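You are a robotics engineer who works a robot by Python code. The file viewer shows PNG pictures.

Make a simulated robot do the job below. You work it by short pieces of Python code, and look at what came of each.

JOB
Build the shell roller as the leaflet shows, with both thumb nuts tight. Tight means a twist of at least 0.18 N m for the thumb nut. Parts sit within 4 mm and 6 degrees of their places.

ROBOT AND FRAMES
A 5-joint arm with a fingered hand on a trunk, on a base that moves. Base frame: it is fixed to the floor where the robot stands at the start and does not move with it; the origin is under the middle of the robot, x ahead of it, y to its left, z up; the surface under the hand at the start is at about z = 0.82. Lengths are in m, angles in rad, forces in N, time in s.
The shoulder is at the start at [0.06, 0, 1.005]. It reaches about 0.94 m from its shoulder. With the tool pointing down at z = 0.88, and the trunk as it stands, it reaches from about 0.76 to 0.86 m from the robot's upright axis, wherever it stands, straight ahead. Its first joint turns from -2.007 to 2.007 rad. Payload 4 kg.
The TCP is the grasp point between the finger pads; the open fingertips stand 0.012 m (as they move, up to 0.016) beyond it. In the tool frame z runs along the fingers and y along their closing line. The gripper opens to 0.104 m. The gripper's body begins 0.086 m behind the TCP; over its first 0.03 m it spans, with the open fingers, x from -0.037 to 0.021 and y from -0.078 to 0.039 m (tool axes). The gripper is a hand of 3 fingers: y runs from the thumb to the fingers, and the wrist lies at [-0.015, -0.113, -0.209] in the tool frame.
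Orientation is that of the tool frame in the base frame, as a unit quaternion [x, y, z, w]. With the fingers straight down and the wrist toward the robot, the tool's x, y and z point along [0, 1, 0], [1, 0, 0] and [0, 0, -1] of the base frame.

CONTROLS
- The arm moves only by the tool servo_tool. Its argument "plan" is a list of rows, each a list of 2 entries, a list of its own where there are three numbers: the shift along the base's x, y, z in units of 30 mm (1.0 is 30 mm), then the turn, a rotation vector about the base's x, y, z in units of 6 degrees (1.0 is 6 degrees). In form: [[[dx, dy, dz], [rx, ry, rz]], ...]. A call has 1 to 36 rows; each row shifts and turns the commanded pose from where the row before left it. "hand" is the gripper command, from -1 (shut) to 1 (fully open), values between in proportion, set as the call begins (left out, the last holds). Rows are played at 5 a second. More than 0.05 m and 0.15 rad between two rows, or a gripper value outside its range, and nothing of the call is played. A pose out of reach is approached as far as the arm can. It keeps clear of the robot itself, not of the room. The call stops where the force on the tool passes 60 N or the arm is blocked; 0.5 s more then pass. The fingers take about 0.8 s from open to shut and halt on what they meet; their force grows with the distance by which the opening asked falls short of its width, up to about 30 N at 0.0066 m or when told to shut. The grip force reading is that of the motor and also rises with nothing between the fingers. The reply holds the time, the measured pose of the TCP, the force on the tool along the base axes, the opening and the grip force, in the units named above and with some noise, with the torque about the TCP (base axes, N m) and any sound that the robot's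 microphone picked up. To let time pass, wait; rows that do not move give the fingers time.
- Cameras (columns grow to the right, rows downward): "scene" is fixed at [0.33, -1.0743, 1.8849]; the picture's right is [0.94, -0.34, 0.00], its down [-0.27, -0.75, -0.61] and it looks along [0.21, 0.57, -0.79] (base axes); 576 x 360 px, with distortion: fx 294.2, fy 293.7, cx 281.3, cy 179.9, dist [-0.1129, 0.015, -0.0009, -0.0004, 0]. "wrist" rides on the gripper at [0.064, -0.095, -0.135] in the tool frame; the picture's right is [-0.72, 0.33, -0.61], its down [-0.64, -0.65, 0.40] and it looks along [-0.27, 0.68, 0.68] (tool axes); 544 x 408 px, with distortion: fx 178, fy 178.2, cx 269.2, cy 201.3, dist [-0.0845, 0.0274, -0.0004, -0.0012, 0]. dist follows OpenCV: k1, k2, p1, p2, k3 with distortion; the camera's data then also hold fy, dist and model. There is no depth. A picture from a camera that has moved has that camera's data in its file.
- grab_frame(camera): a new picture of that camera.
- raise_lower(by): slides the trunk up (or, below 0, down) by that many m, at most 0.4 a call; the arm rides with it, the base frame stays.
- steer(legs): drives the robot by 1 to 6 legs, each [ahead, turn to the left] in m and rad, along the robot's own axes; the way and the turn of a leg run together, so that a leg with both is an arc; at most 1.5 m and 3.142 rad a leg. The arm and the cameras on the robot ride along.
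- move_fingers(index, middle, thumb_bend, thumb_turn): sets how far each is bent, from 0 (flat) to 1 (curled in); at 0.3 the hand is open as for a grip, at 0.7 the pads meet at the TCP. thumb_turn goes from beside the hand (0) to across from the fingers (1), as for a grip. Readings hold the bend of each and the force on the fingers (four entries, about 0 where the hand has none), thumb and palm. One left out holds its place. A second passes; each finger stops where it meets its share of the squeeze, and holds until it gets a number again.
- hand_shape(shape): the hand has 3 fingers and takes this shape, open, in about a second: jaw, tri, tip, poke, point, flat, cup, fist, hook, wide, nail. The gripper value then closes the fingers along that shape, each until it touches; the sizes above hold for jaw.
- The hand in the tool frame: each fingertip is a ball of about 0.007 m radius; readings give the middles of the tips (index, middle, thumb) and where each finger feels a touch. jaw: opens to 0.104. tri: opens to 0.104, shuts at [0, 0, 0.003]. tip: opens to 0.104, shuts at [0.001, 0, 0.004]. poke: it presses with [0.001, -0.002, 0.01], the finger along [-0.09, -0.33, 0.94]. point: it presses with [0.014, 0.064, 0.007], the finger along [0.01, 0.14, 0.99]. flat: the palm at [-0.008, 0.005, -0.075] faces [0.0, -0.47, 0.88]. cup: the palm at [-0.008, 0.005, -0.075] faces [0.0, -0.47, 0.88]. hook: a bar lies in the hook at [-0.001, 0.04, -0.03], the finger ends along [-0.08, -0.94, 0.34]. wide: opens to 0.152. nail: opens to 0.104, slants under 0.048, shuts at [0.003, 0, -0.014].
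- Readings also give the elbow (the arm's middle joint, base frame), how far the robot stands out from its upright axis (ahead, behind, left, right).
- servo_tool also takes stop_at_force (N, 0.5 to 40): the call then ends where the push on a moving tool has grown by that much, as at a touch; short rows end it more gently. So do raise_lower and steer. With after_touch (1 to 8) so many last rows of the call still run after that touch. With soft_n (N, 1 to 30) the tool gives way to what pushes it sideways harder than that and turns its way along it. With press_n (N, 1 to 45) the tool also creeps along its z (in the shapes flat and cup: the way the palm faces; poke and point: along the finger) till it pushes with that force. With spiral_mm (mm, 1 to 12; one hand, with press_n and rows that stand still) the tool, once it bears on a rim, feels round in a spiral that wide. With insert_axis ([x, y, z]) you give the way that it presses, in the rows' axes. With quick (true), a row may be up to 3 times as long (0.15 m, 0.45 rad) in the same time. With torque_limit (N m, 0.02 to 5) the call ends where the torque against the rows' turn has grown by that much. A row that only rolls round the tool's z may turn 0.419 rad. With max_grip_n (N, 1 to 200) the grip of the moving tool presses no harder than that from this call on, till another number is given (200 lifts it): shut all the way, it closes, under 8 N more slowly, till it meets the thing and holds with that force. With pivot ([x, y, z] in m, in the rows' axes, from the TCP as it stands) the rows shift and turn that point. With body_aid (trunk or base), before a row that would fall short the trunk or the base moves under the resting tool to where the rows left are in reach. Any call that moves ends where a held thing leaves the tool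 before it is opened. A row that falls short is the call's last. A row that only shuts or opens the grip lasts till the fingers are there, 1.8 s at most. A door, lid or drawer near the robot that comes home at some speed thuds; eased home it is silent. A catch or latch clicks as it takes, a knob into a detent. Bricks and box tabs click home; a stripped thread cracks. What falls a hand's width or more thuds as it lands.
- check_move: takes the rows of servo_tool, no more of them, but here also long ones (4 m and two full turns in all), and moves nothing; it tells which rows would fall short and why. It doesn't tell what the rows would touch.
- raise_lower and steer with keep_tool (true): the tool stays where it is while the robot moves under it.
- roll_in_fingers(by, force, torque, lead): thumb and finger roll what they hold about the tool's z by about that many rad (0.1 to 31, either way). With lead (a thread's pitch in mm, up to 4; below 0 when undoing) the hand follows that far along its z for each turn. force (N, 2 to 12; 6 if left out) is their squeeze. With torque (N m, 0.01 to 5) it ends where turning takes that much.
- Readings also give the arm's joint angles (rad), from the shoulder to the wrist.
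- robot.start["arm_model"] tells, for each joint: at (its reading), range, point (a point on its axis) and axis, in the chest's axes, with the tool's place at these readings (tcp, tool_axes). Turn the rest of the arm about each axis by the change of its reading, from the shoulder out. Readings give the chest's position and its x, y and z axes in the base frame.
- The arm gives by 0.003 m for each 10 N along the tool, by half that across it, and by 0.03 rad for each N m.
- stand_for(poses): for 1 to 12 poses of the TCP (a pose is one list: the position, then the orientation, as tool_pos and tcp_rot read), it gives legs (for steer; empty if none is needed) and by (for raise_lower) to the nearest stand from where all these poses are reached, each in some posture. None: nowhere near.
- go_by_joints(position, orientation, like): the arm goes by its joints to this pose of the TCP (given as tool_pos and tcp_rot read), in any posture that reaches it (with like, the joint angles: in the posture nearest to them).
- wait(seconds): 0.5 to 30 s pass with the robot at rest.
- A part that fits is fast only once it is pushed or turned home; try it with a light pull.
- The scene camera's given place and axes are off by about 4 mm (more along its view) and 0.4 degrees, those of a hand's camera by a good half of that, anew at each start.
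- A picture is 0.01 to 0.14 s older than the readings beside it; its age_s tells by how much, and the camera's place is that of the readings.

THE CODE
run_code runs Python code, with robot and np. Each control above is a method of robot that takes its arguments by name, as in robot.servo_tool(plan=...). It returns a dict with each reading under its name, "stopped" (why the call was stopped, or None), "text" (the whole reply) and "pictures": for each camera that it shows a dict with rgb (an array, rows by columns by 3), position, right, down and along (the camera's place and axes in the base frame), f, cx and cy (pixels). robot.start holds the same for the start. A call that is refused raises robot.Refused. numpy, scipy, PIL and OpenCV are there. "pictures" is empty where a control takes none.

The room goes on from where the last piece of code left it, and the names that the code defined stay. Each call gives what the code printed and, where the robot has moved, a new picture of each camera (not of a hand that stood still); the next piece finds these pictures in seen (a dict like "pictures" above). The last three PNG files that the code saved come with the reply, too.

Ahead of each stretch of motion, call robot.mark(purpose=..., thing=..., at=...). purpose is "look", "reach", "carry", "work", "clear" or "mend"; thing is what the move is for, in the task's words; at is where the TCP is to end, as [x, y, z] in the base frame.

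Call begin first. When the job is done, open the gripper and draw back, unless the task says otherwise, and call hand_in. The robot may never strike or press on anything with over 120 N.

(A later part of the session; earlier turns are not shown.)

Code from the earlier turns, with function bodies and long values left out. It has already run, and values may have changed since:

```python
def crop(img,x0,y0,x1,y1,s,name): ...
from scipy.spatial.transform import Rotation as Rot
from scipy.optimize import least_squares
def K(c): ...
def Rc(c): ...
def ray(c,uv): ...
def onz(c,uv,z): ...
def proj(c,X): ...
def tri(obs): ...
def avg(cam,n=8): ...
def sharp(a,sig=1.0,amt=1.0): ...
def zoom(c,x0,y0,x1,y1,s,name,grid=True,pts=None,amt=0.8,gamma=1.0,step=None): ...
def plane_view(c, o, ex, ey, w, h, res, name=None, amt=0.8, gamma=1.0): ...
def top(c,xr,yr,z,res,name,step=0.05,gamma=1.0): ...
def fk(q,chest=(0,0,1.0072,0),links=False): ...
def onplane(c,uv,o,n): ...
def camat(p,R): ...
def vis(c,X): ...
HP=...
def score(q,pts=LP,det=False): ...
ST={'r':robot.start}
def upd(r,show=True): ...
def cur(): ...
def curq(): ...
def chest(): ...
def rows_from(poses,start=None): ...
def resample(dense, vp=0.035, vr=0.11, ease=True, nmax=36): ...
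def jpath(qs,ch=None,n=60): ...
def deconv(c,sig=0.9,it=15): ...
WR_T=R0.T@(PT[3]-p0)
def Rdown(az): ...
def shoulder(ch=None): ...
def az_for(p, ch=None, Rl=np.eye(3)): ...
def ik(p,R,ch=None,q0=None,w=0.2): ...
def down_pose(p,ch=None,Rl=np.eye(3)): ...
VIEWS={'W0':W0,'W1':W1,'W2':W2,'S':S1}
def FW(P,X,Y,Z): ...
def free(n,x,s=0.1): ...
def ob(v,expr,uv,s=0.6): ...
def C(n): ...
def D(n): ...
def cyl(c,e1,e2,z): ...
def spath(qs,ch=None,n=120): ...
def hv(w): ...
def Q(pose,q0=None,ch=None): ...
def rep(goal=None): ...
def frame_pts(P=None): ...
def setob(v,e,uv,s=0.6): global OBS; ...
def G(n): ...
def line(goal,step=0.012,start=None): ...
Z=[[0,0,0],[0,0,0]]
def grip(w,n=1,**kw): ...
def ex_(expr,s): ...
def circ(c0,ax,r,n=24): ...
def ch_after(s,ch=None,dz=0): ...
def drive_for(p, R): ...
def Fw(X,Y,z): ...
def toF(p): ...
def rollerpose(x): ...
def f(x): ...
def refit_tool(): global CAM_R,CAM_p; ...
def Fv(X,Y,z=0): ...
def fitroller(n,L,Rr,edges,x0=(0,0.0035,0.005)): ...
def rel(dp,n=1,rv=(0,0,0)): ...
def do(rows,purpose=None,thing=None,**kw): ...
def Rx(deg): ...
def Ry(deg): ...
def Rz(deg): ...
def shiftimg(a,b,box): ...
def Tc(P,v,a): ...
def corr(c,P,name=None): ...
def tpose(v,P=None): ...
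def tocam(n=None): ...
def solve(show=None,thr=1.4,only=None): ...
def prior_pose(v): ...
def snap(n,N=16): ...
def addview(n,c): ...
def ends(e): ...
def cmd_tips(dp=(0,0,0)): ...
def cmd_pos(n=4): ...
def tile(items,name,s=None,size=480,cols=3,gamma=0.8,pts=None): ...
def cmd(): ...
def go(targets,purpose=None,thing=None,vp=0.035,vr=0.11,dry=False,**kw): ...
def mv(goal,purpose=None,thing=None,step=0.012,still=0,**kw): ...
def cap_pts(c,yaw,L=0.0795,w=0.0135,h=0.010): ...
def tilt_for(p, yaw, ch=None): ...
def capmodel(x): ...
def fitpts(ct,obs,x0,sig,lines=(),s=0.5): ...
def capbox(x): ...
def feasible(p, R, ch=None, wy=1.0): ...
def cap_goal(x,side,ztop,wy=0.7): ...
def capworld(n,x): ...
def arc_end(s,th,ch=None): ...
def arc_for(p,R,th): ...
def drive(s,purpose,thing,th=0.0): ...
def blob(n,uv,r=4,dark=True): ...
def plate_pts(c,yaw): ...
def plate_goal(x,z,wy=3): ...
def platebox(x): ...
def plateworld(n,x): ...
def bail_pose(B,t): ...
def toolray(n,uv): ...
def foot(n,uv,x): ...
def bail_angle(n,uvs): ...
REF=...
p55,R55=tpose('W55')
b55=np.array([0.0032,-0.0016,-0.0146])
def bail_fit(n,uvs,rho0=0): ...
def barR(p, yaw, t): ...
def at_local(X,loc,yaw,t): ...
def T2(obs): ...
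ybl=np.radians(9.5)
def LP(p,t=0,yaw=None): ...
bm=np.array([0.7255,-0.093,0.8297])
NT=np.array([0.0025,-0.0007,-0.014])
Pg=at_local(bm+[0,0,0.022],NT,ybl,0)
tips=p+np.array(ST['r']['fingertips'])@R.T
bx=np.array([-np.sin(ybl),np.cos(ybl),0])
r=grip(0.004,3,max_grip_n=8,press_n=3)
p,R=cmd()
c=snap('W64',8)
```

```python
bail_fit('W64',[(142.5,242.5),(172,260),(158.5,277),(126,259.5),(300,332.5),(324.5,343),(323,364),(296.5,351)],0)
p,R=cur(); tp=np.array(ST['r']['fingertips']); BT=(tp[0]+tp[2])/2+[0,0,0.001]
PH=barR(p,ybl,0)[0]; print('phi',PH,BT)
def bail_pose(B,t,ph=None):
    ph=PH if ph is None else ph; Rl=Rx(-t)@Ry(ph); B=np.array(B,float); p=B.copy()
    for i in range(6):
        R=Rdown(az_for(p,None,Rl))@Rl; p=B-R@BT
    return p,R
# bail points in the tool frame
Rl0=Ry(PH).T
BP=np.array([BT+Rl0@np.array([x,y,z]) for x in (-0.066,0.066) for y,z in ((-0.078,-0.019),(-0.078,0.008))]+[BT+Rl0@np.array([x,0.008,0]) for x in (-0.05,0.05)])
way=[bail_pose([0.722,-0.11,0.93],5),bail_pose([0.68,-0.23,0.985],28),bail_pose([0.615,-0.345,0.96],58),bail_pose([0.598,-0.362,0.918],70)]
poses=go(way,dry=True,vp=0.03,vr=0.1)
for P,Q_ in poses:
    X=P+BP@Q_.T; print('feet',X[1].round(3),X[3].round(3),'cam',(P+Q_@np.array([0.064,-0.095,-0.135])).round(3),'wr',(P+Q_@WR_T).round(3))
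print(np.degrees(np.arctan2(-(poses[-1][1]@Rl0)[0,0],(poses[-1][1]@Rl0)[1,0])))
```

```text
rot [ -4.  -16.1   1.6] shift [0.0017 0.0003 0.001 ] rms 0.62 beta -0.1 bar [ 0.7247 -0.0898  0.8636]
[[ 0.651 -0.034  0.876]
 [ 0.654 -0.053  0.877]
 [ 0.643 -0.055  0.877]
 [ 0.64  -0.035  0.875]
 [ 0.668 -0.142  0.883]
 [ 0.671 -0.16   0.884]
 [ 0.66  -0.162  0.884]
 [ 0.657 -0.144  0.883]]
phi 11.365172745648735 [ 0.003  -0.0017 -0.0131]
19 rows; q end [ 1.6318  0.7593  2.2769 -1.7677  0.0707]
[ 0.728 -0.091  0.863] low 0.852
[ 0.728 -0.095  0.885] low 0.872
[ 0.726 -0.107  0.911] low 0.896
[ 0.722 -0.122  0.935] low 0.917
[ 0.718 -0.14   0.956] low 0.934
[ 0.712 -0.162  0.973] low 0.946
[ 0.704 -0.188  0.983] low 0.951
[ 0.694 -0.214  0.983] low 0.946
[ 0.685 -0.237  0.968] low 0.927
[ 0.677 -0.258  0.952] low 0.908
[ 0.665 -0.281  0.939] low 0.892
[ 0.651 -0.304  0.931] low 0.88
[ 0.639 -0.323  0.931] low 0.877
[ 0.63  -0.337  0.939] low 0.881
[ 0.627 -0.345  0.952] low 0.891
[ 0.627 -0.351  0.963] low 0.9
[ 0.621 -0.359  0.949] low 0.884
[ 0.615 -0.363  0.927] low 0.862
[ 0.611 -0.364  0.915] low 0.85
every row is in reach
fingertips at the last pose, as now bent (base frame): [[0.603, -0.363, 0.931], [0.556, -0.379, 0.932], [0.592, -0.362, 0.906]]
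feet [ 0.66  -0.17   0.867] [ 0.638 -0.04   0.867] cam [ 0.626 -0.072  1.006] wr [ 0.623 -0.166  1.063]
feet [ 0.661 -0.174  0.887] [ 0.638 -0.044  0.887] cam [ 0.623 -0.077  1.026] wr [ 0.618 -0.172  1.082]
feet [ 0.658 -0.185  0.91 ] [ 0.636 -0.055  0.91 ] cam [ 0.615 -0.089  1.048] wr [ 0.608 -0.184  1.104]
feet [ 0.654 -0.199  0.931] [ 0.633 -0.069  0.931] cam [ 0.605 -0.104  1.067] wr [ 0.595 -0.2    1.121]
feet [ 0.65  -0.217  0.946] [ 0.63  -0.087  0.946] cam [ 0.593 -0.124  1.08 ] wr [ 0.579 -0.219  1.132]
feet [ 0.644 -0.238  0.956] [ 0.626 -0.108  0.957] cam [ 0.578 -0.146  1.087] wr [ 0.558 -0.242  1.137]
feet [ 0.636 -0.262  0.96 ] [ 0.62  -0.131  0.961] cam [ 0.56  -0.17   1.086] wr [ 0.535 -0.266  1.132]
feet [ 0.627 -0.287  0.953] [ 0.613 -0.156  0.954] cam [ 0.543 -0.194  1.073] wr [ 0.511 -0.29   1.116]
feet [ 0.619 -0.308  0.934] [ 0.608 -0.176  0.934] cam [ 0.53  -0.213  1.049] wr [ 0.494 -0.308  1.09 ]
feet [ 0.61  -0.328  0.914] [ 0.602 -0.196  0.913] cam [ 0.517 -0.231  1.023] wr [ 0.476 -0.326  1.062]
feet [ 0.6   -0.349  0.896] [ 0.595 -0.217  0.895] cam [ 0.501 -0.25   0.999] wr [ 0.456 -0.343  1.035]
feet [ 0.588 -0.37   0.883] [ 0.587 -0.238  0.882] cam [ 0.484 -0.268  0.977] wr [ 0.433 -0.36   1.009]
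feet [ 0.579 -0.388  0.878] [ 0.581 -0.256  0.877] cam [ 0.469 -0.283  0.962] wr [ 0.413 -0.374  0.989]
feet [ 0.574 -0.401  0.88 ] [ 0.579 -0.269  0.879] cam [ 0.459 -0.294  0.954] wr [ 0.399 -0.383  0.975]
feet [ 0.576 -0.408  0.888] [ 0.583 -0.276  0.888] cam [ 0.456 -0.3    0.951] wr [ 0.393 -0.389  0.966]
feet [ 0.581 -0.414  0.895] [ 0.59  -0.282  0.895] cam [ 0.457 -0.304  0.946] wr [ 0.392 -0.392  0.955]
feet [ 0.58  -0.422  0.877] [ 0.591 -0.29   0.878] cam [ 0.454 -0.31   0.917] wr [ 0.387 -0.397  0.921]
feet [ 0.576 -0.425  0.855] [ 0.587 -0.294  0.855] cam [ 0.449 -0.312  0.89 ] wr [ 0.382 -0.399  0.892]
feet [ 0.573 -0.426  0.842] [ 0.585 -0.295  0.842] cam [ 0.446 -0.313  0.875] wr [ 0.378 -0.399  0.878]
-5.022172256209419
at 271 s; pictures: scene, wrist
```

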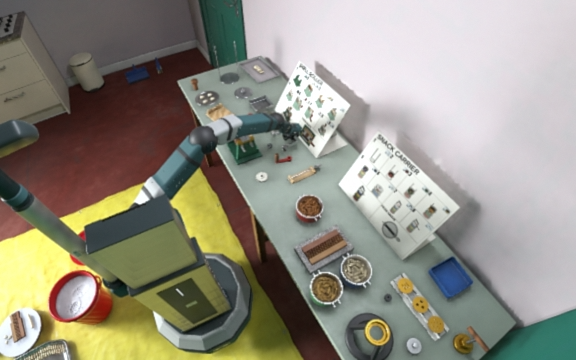

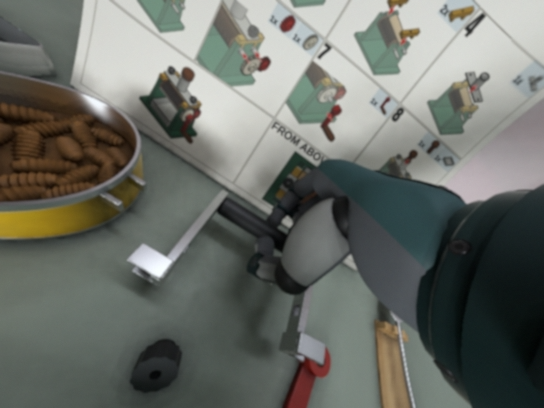

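```python
from scipy.interpolate import CubicSpline
def cpath(keys,n):
    K=np.array(keys,float); d=np.r_[0,np.cumsum(np.linalg.norm(np.diff(K[:,:3],axis=0),axis=1)+0.0015*np.abs(np.diff(K[:,3])))]; cs=CubicSpline(d,K,bc_type='natural')
    u=np.arange(1,n+1)/n; u=u-0.7*np.sin(2*np.pi*u)/(2*np.pi); return cs(u*d[-1])
p,R=cur(); B0=p+R@BT
keys=[[*B0,0],[0.718,-0.105,0.93,4],[0.675,-0.22,0.985,27],[0.615,-0.34,0.96,56],[0.598,-0.362,0.914,70]]
K=cpath(keys,20); poses=[bail_pose(k[:3],k[3]) for k in K]
for (P,Q_),k in zip(poses,K):
    X=P+BP@Q_.T; print(k.round(3),'feet',X[1].round(3),X[3].round(3),'low',(P+HP@Q_.T)[5:,2].min().round(3))
rows=rows_from(poses,cmd()); print(np.abs(np.array(rows)).max(0))
robot.mark(purpose='mend',thing='carrying handle of the snack carrier',at=list(map(float,poses[-1][0])))
r=do(rows+[Z]*2)
c=snap('W65',8)
zoom(c,60,120,400,400,3,'a.png',amt=0.6,gamma=0.8)
s=avg('scene',12)
zoom(s,240,150,330,230,10,'b.png',amt=0.6,gamma=0.8)
```

```text
[ 0.724 -0.092  0.871  0.317] feet [ 0.658 -0.17   0.863] [ 0.636 -0.04   0.863] low 0.935
[ 0.723 -0.093  0.88   0.713] feet [ 0.658 -0.171  0.871] [ 0.636 -0.041  0.871] low 0.944
[ 0.723 -0.095  0.892  1.279] feet [ 0.657 -0.173  0.883] [ 0.635 -0.043  0.883] low 0.957
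[ 0.721 -0.098  0.908  2.154] feet [ 0.656 -0.176  0.897] [ 0.633 -0.046  0.897] low 0.973
[ 0.719 -0.103  0.926  3.597] feet [ 0.654 -0.182  0.913] [ 0.631 -0.052  0.913] low 0.992
[ 0.715 -0.114  0.945  6.048] feet [ 0.65  -0.192  0.929] [ 0.628 -0.062  0.929] low 1.012
[ 0.708 -0.132  0.961  9.837] feet [ 0.645 -0.21   0.94 ] [ 0.623 -0.08   0.94 ] low 1.024
[ 0.699 -0.158  0.973 14.992] feet [ 0.637 -0.235  0.945] [ 0.616 -0.104  0.945] low 1.028
[ 0.687 -0.19   0.981 21.216] feet [ 0.626 -0.265  0.945] [ 0.609 -0.134  0.945] low 1.026
[ 0.673 -0.225  0.985 27.907] feet [ 0.615 -0.297  0.942] [ 0.602 -0.166  0.942] low 1.018
[ 0.658 -0.258  0.987 34.468] feet [ 0.603 -0.328  0.936] [ 0.594 -0.196  0.936] low 1.008
[ 0.644 -0.288  0.985 40.76 ] feet [ 0.592 -0.356  0.928] [ 0.588 -0.224  0.928] low 0.994
[ 0.631 -0.313  0.979 46.703] feet [ 0.583 -0.378  0.917] [ 0.584 -0.246  0.917] low 0.977
[ 0.621 -0.33   0.969 52.176] feet [ 0.578 -0.395  0.903] [ 0.582 -0.263  0.903] low 0.955
[ 0.614 -0.342  0.957 57.029] feet [ 0.575 -0.406  0.887] [ 0.581 -0.275  0.887] low 0.928
[ 0.608 -0.35   0.945 61.103] feet [ 0.573 -0.414  0.873] [ 0.582 -0.282  0.873] low 0.904
[ 0.604 -0.355  0.934 64.305] feet [ 0.573 -0.418  0.86 ] [ 0.583 -0.287  0.86 ] low 0.885
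[ 0.602 -0.358  0.926 66.709] feet [ 0.573 -0.422  0.851] [ 0.583 -0.29   0.851] low 0.87
[ 0.6   -0.36   0.919 68.514] feet [ 0.573 -0.424  0.844] [ 0.584 -0.293  0.844] low 0.858
[ 0.598 -0.362  0.914 70.   ] feet [ 0.573 -0.426  0.838] [ 0.585 -0.295  0.838] low 0.849
[[0.4522 1.162  0.6258]
 [0.1485 1.1076 0.3486]]
t 275.6 stop=None p=[ 0.6112 -0.3644  0.9106] F=[0.1, 0.2, -0.9] T=[0.01, -0.01, 0.01] w=0.0109 g=7.7
   > mean force: [-0.16, 0.22, -0.55]
   > touch: [[0.0021, 0.0069, -0.0115], -, [0.0018, -0.0104, -0.0136]]
   F-frame [ 0.0887 -0.3217  0.9106] tips [[0.0029, 0.0126, -0.0145], [-0.0093, -0.0029, -0.0589], [0.0015, -0.0148, -0.0134]] [9.2, 0.0, 0.0, 0.0, 9.9, 0.0]
at 276 s; pictures: scene, wrist, a.png, b.png
```

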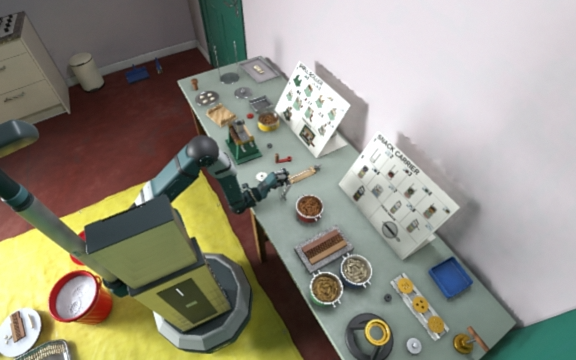

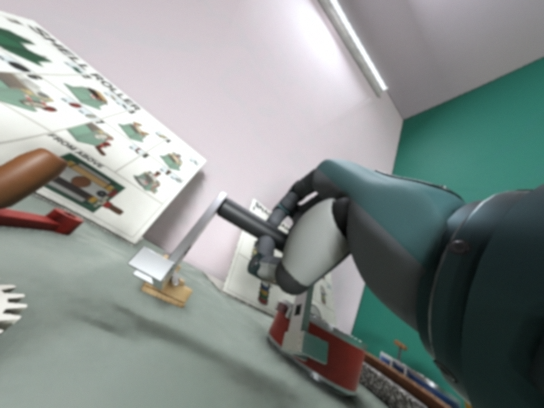

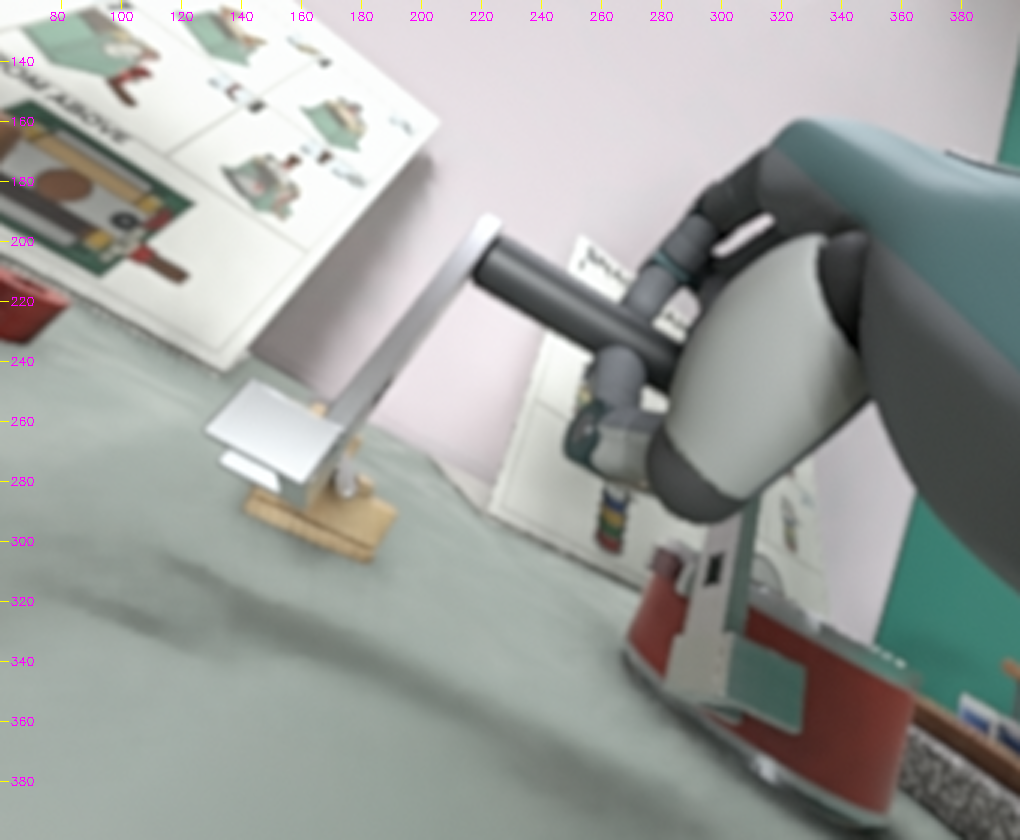

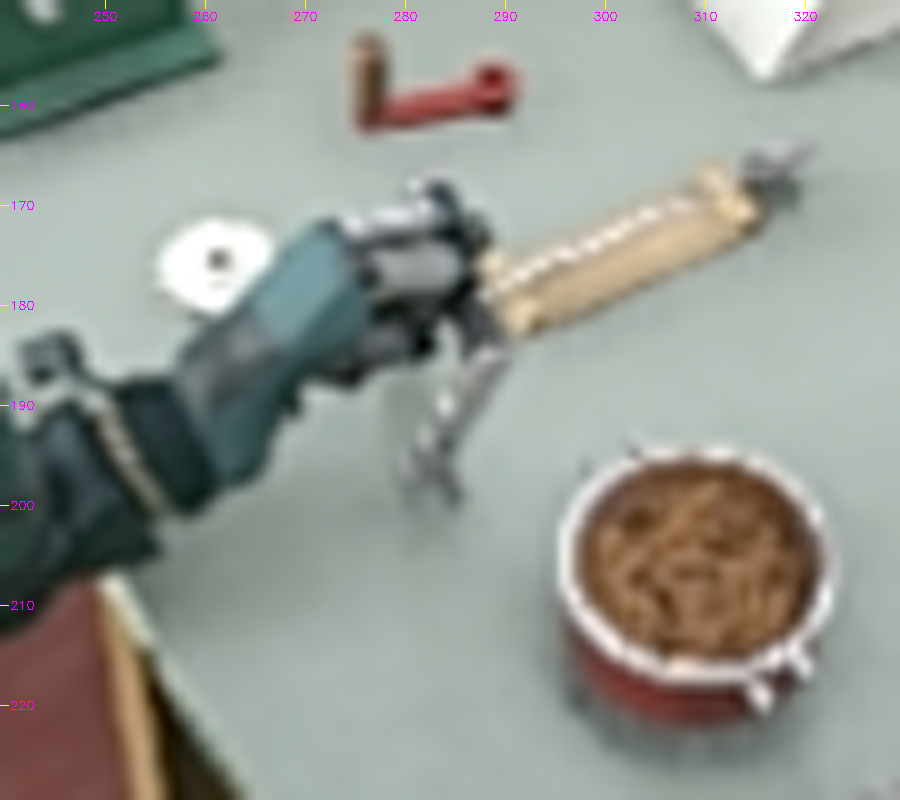

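```python
def bail_fit(n,uvs,x0=(0,-15,0)):
    tp=np.array(VIEWS[n]['st']['fingertips']); b=(tp[0]+tp[2])/2; p,R=tpose(n); c=C(n)
    idx=[i for i,u in enumerate(uvs) if u is not None]; U=np.array([uvs[i] for i in idx],float)
    RF=np.r_[REF,[b55+[0.045,0,0]]]
    def pts(x,L=RF): return p+(b+x[3:6]+(L-b55)@Rot.from_rotvec(x[:3]).as_matrix().T)@R.T
    r=least_squares(lambda x:np.r_[(proj(c,pts(x)[idx])-U).ravel(),x[3:6]/0.003],np.r_[np.radians(x0),0,0,0])
    Rw=R@Rot.from_rotvec(r.x[:3]).as_matrix()@R55.T
    legw=Rw@np.array([-np.cos(0.445),-np.sin(0.445),0.07]); legw/=np.linalg.norm(legw); barw=Rw@np.array([-np.sin(0.445),np.cos(0.445),0])
    fw=np.cross(barw,[0,0,1]); fw/=np.linalg.norm(fw)
    print('rot',np.degrees(r.x[:3]).round(1),'shift',r.x[3:].round(4),'rms',np.sqrt(np.mean(r.fun**2)).round(2),'beta',np.degrees(np.arctan2(-legw[2],-legw@fw)).round(1),'bar',(p+R@(b+r.x[3:])).round(4),'bar dir',barw.round(3)); print(pts(r.x).round(4))
    return p+R@(b+r.x[3:]),barw,legw
Bn,barw,legw=bail_fit('W65',[(144,246),(173,262),(159.5,279),(127.5,263),(303,333),(327.5,343),(326,363),(300,351),(221,206)])
```

```text
rot [ -2.2 -16.6   0.9] shift [ 0.0016 -0.0009  0.0022] rms 0.93 beta 67.9 bar [ 0.5992 -0.3616  0.9134] bar dir [ 0.159  0.987 -0.002]
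[[ 0.5701 -0.2916  0.8587]
 [ 0.5669 -0.3111  0.8587]
 [ 0.5637 -0.311   0.8488]
 [ 0.5667 -0.2911  0.8482]
 [ 0.5534 -0.3999  0.8613]
 [ 0.5506 -0.4185  0.8619]
 [ 0.5472 -0.4187  0.8516]
 [ 0.55   -0.4     0.8509]
 [ 0.6073 -0.3173  0.9131]]
at 276 s; pictures: none, as the robot has not moved
```

```python
r=do(rel([0,0,-0.007],1)+rel([0,0,-0.012],4),'mend','carrying handle of the snack carrier',stop_at_force=3)
p,R=cur(); print('bar',p+R@BT, 'cmd',cmd_pos())
```

```text
t 277.2 stop=None p=[ 0.6101 -0.3654  0.8907] F=[0.2, 0.0, 1.6] T=[0.04, -0.01, 0.0] w=0.0109 g=8.1
   > touch: [[0.0024, 0.008, -0.0127], -, [0.0014, -0.0103, -0.014]]
   F-frame [ 0.0875 -0.3226  0.8907] tips [[0.0029, 0.0126, -0.0145], [-0.0093, -0.0029, -0.0589], [0.0015, -0.0148, -0.0134]] [10.1, 0.0, 0.0, 0.0, 9.2, 0.0]
bar [ 0.5969 -0.364   0.8937] cmd [ 0.6103 -0.3633  0.8919]
at 277 s; pictures: scene, wrist
```

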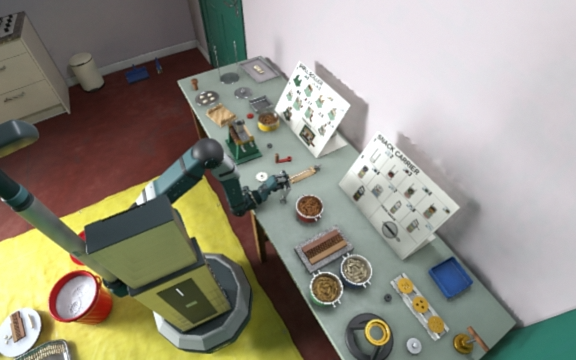

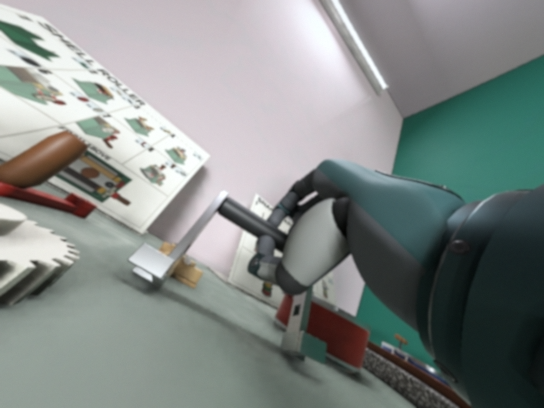

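```python
c=snap('W66',6)
fw=np.array([0.987,-0.159,0])
p,R=cmd(); B0=p+R@BT
poses=[bail_pose(B0-fw*0.018*k/5+[0,0,-0.0005+0.001*k/5],70) for k in range(1,6)]
r=do(rows_from(poses,cmd())+[Z]*2,max_grip_n=6)
c=snap('W67',6)
zoom(C('W66'),100,160,380,390,3,'a.png',amt=0.6,gamma=0.8)
zoom(c,100,160,380,390,3,'b.png',amt=0.6,gamma=0.8)
```

```text
t 278.8 stop=None p=[ 0.5933 -0.3635  0.8921] F=[-0.4, 0.4, 0.0] T=[0.0, 0.0, -0.03] w=0.0114 g=6.1
   > mean force: [-0.09, 0.14, -0.44]
   > touch: [[0.0026, 0.0078, -0.0132], -, [0.0024, -0.0103, -0.0145]]
   F-frame [ 0.071  -0.3188  0.8921] tips [[0.0029, 0.0126, -0.0145], [-0.0093, -0.0029, -0.0589], [0.0015, -0.0148, -0.0134]] [7.4, 0.0, 0.0, 0.1, 7.7, 0.0]
at 279 s; pictures: scene, wrist, a.png, b.png
```

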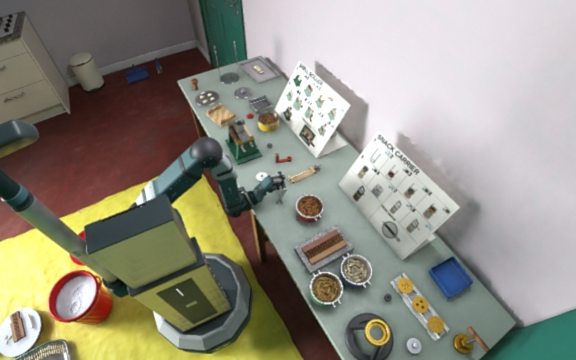

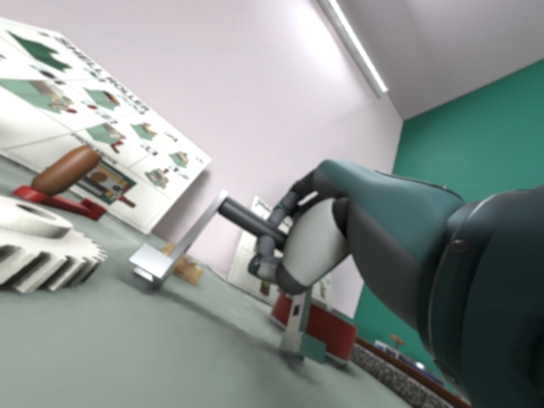

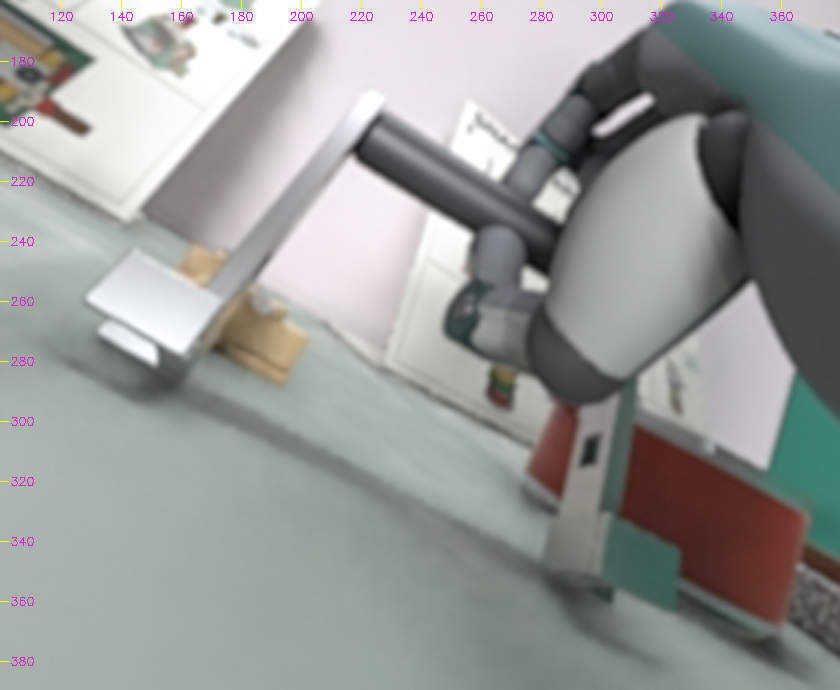

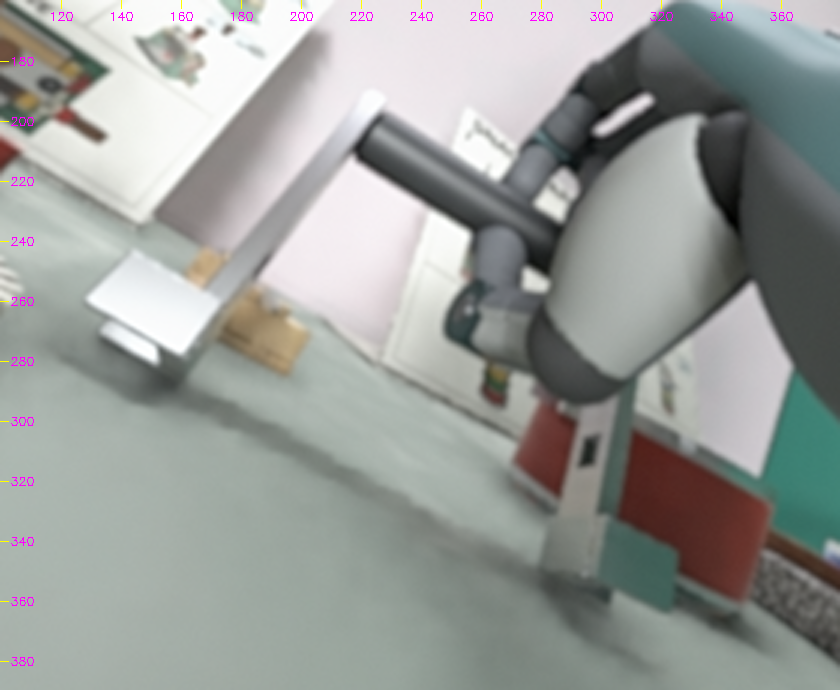

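```python
p,R=cmd(); B0=p+R@BT
poses=[bail_pose(B0-fw*0.016*k/5,70) for k in range(1,6)]
r=do([Z]*3+rows_from(poses,cmd())+[Z]*2,press_n=5,insert_axis=[0,0,-1])
c=snap('W68',6)
zoom(c,100,160,380,390,3,'b.png',amt=0.6,gamma=0.8)
```

```text
t 280.9 stop=None p=[ 0.5762 -0.3608  0.8916] F=[1.0, -1.2, 5.4] T=[0.02, 0.05, 0.04] w=0.0127 g=6.1
   > mean force: [0.51, -1.81, 6.45]
   > touch: [[0.0014, 0.0092, -0.0098], -, [0.0006, -0.0081, -0.012]]
   F-frame [ 0.0543 -0.3142  0.8916] tips [[0.0028, 0.0138, -0.014], [-0.0093, -0.0029, -0.0589], [0.0022, -0.0139, -0.0157]] [8.6, 0.0, 0.1, 0.1, 2.8, 0.0]
at 281 s; pictures: scene, wrist, b.png
```

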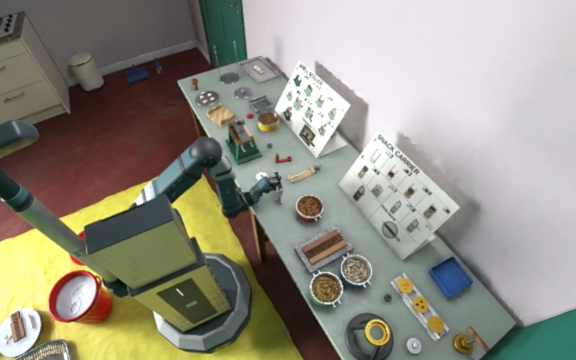

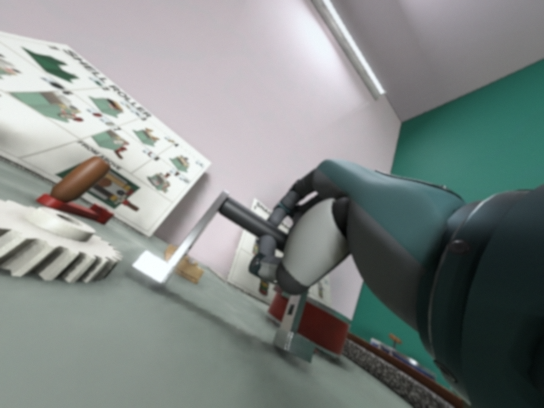

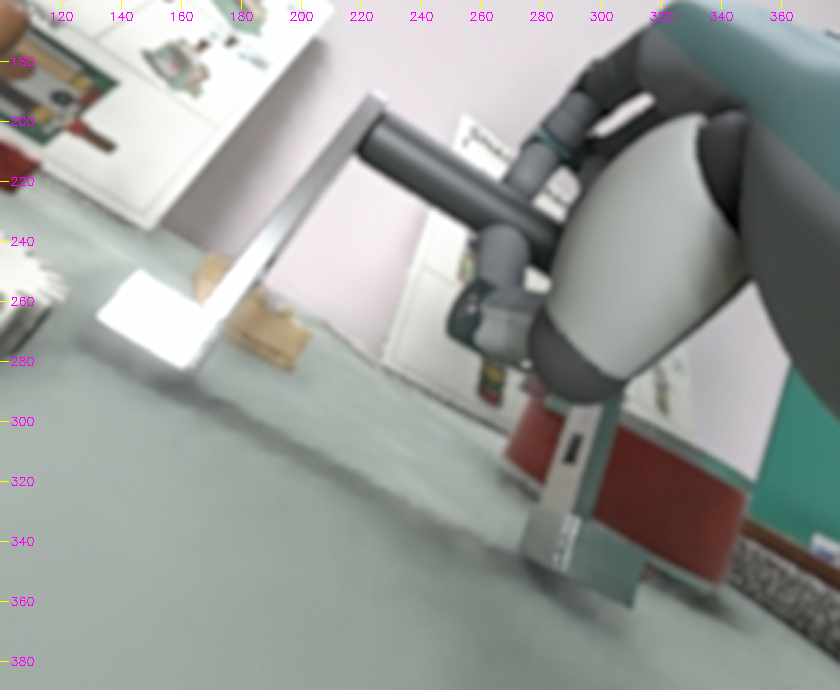

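```python
zoom(D('W68'),120,235,185,295,12,'a.png',amt=0,gamma=1.3)
zoom(D('W68'),265,315,325,375,12,'b.png',amt=0,gamma=0.8)
s=avg('scene',16)
zoom(s,250,160,310,215,14,'c.png',amt=1.0,gamma=0.8)
Bn,barw,legw=bail_fit('W67',[(143.5,243),(173,260),(160,278),(128,259.5),(301.5,332),(325.5,342),(325,363),(299.5,351),(221,206)])
Bn,barw,legw=bail_fit('W68',[(145.5,249),(173.5,265.5),(160,282),(131.5,264.5),(293,332),(314,342),(310.5,362),(289,350),(222,207)])
```

```text
rot [ -0.6 -15.    1.4] shift [ 0.0016 -0.001   0.0037] rms 0.78 beta 66.3 bar [ 0.5824 -0.3608  0.8939] bar dir [0.131 0.991 0.006]
[[ 0.5498 -0.2911  0.8409]
 [ 0.5472 -0.3106  0.8408]
 [ 0.5436 -0.3105  0.8309]
 [ 0.5461 -0.2906  0.8305]
 [ 0.5363 -0.3998  0.8426]
 [ 0.5341 -0.4185  0.843 ]
 [ 0.5303 -0.4186  0.8328]
 [ 0.5326 -0.3999  0.8322]
 [ 0.5892 -0.3163  0.8939]]
rot [ -7.3 -14.1   1. ] shift [ 0.0003 -0.0003  0.0077] rms 0.85 beta 73.3 bar [ 0.5695 -0.3589  0.894 ] bar dir [0.112 0.994 0.018]
[[ 0.5424 -0.2899  0.8371]
 [ 0.5402 -0.3095  0.8368]
 [ 0.5379 -0.3095  0.8265]
 [ 0.54   -0.2895  0.8264]
 [ 0.5307 -0.3989  0.8376]
 [ 0.5288 -0.4176  0.8378]
 [ 0.5263 -0.4178  0.8272]
 [ 0.5283 -0.399   0.8269]
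 [ 0.5754 -0.3143  0.8947]]
at 281 s; pictures: a.png, b.png, c.png
```

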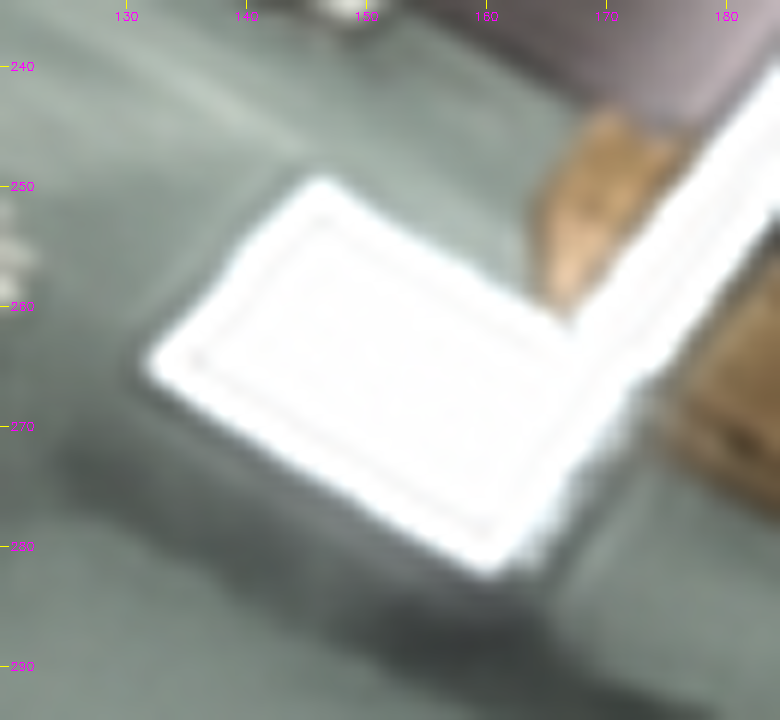

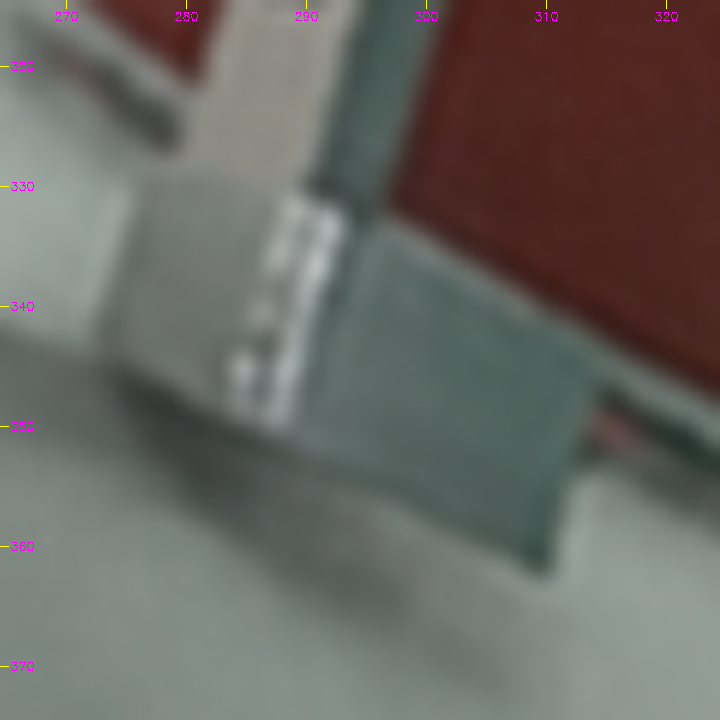

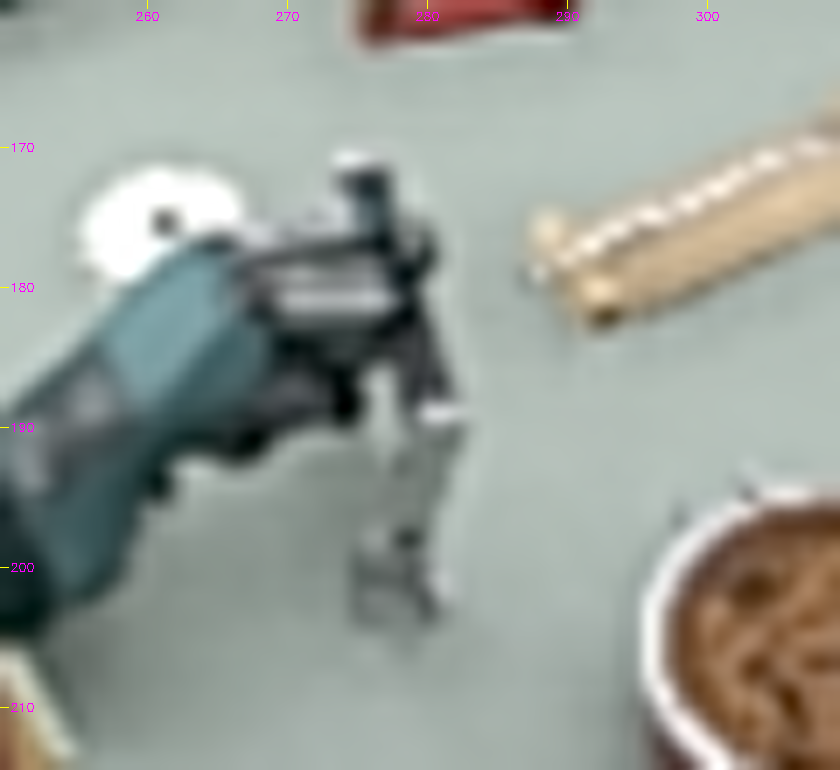

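```python
p,R=cmd(); B0=p+R@BT; fw=np.array([0.993,-0.115,0])
poses=[bail_pose(B0-fw*0.014*k/5,70) for k in range(1,6)]
r=do([Z]*2+rows_from(poses,cmd())+[Z]*2,press_n=4.5,insert_axis=[0,0,-1],max_grip_n=3)
c=snap('W69',6)
zoom(c,100,160,380,390,4,'b.png',amt=0.6,gamma=0.9)
```

```text
t 282.9 stop=None p=[ 0.5631 -0.3592  0.893 ] F=[-0.5, -0.6, 2.9] T=[0.02, 0.02, 0.04] w=0.0134 g=2.6
   > mean force: [-0.52, -0.59, 4.1]
   > touch: [[0.0002, 0.0071, -0.0101], -, [0.001, -0.0099, -0.0133]]
   F-frame [ 0.0415 -0.3111  0.893 ] tips [[0.0035, 0.0124, -0.0139], [-0.0094, -0.0041, -0.053], [0.0015, -0.016, -0.0154]] [5.7, 0.1, 0.0, 0.0, 1.8, 0.1]
at 283 s; pictures: scene, wrist, b.png
```

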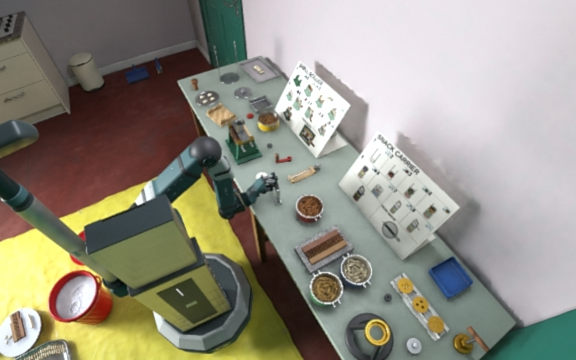

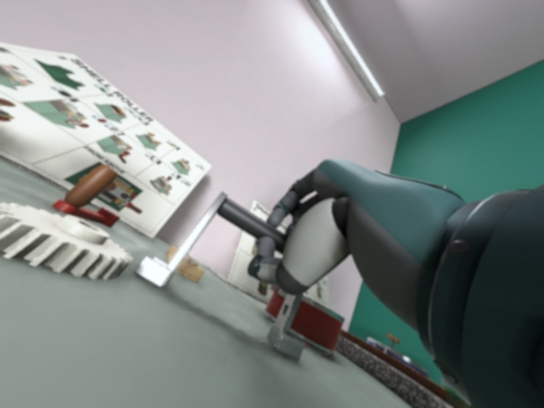

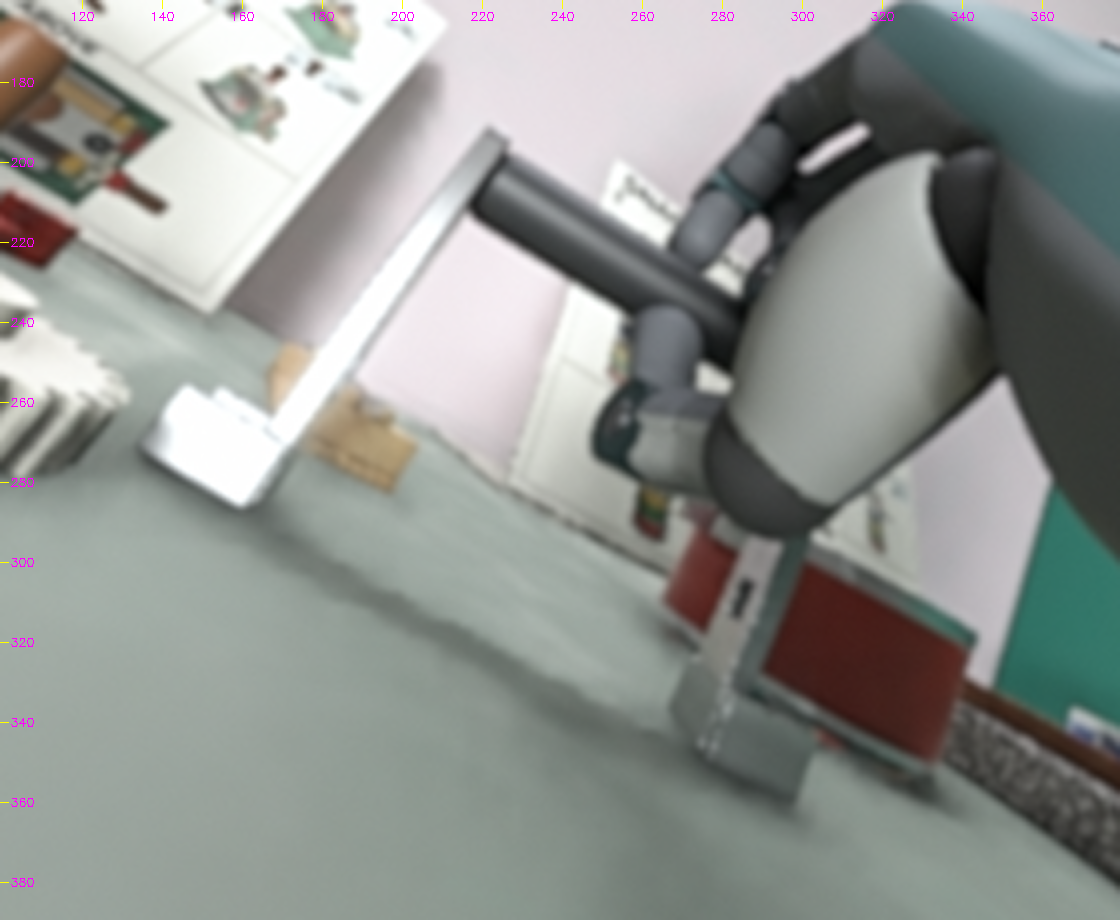

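```python
Bn,barw,legw=bail_fit('W69',[(145.5,255.5),(172,270),(160,286),(134,271),(283,332),(302.5,342),(298,360.5),(277,347.5),(221,207.5)],(-15,-14,1))
zoom(D('W69'),120,235,185,295,12,'a.png',amt=0,gamma=1.5)
zoom(D('W69'),255,315,315,375,12,'b.png',amt=0,gamma=0.8)
```

```text
rot [-17.9 -15.9  -0.1] shift [0.0008 0.0022 0.0089] rms 1.04 beta 83.9 bar [ 0.5576 -0.3565  0.8956] bar dir [0.137 0.99  0.012]
[[ 0.5435 -0.2886  0.8329]
 [ 0.5408 -0.3082  0.8326]
 [ 0.5403 -0.3084  0.8221]
 [ 0.5431 -0.2885  0.8219]
 [ 0.5286 -0.3972  0.8341]
 [ 0.526  -0.4158  0.8345]
 [ 0.5255 -0.4163  0.8236]
 [ 0.5281 -0.3976  0.8231]
 [ 0.5647 -0.3121  0.8961]]
at 283 s; pictures: a.png, b.png
```

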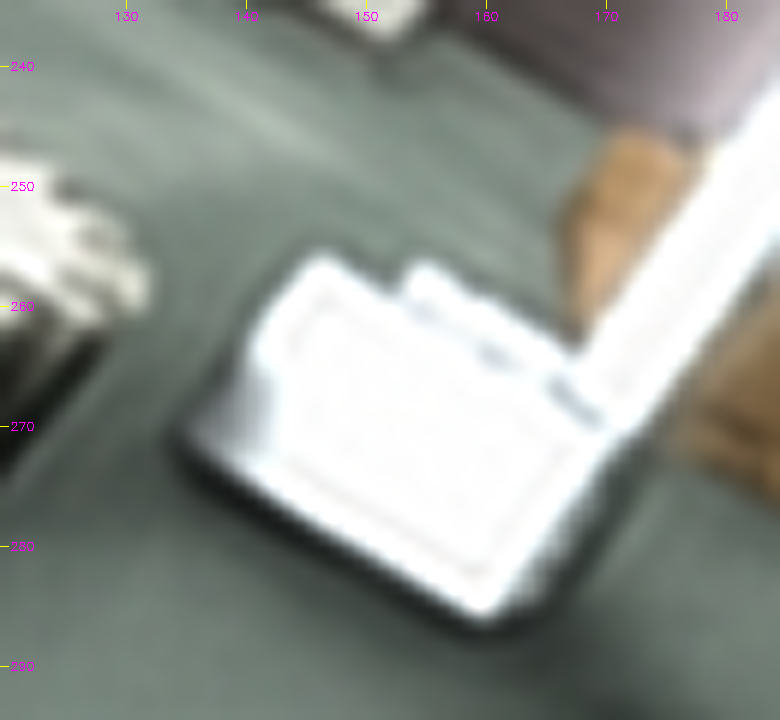

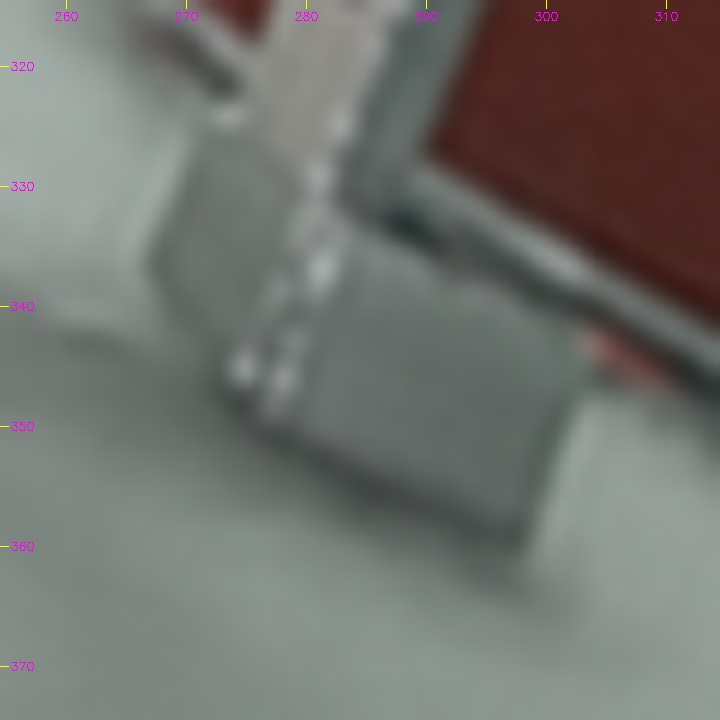

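```python
p,R=cmd(); B0=p+R@BT
poses=[bail_pose(B0-fw*0.004*k/2,70) for k in range(1,3)]
r=do(rows_from(poses,cmd())+[Z],press_n=4,insert_axis=[0,0,-1])
r=grip(0.034,2)
c=snap('W70',8)
zoom(c,100,160,380,390,4,'b.png',amt=0.6,gamma=0.9)
s=avg('scene',16)
zoom(s,250,160,310,215,14,'c.png',amt=1.0,gamma=0.8)
```

```text
t 283.8 stop=None p=[ 0.5593 -0.3594  0.8928] F=[-0.6, -0.8, 4.0] T=[-0.02, -0.01, 0.03] w=0.0132 g=3.2
   > touch: [[-0.0006, 0.0075, -0.0093], -, [0.0012, -0.0087, -0.0116]]
   F-frame [ 0.0377 -0.3109  0.8928] tips [[0.0028, 0.0135, -0.0146], [-0.0094, -0.0041, -0.053], [0.0015, -0.016, -0.0154]] [4.8, 0.0, 0.0, 0.0, 0.6, 0.0]
t 285.6 stop=None p=[ 0.5599 -0.3584  0.8948] F=[-0.3, 1.3, 0.2] T=[0.0, -0.02, 0.02] w=0.0337 g=0.0
   > mean force: [0.14, -0.07, 0.08]
[[0.002, 0.0236, -0.0145], [-0.0087, -0.0044, -0.0472], [0.0025, -0.0248, -0.0146]] [0.1, 0.0, 0.0, 0.1, 0.0, 0.0]
at 286 s; pictures: scene, wrist, b.png, c.png
```

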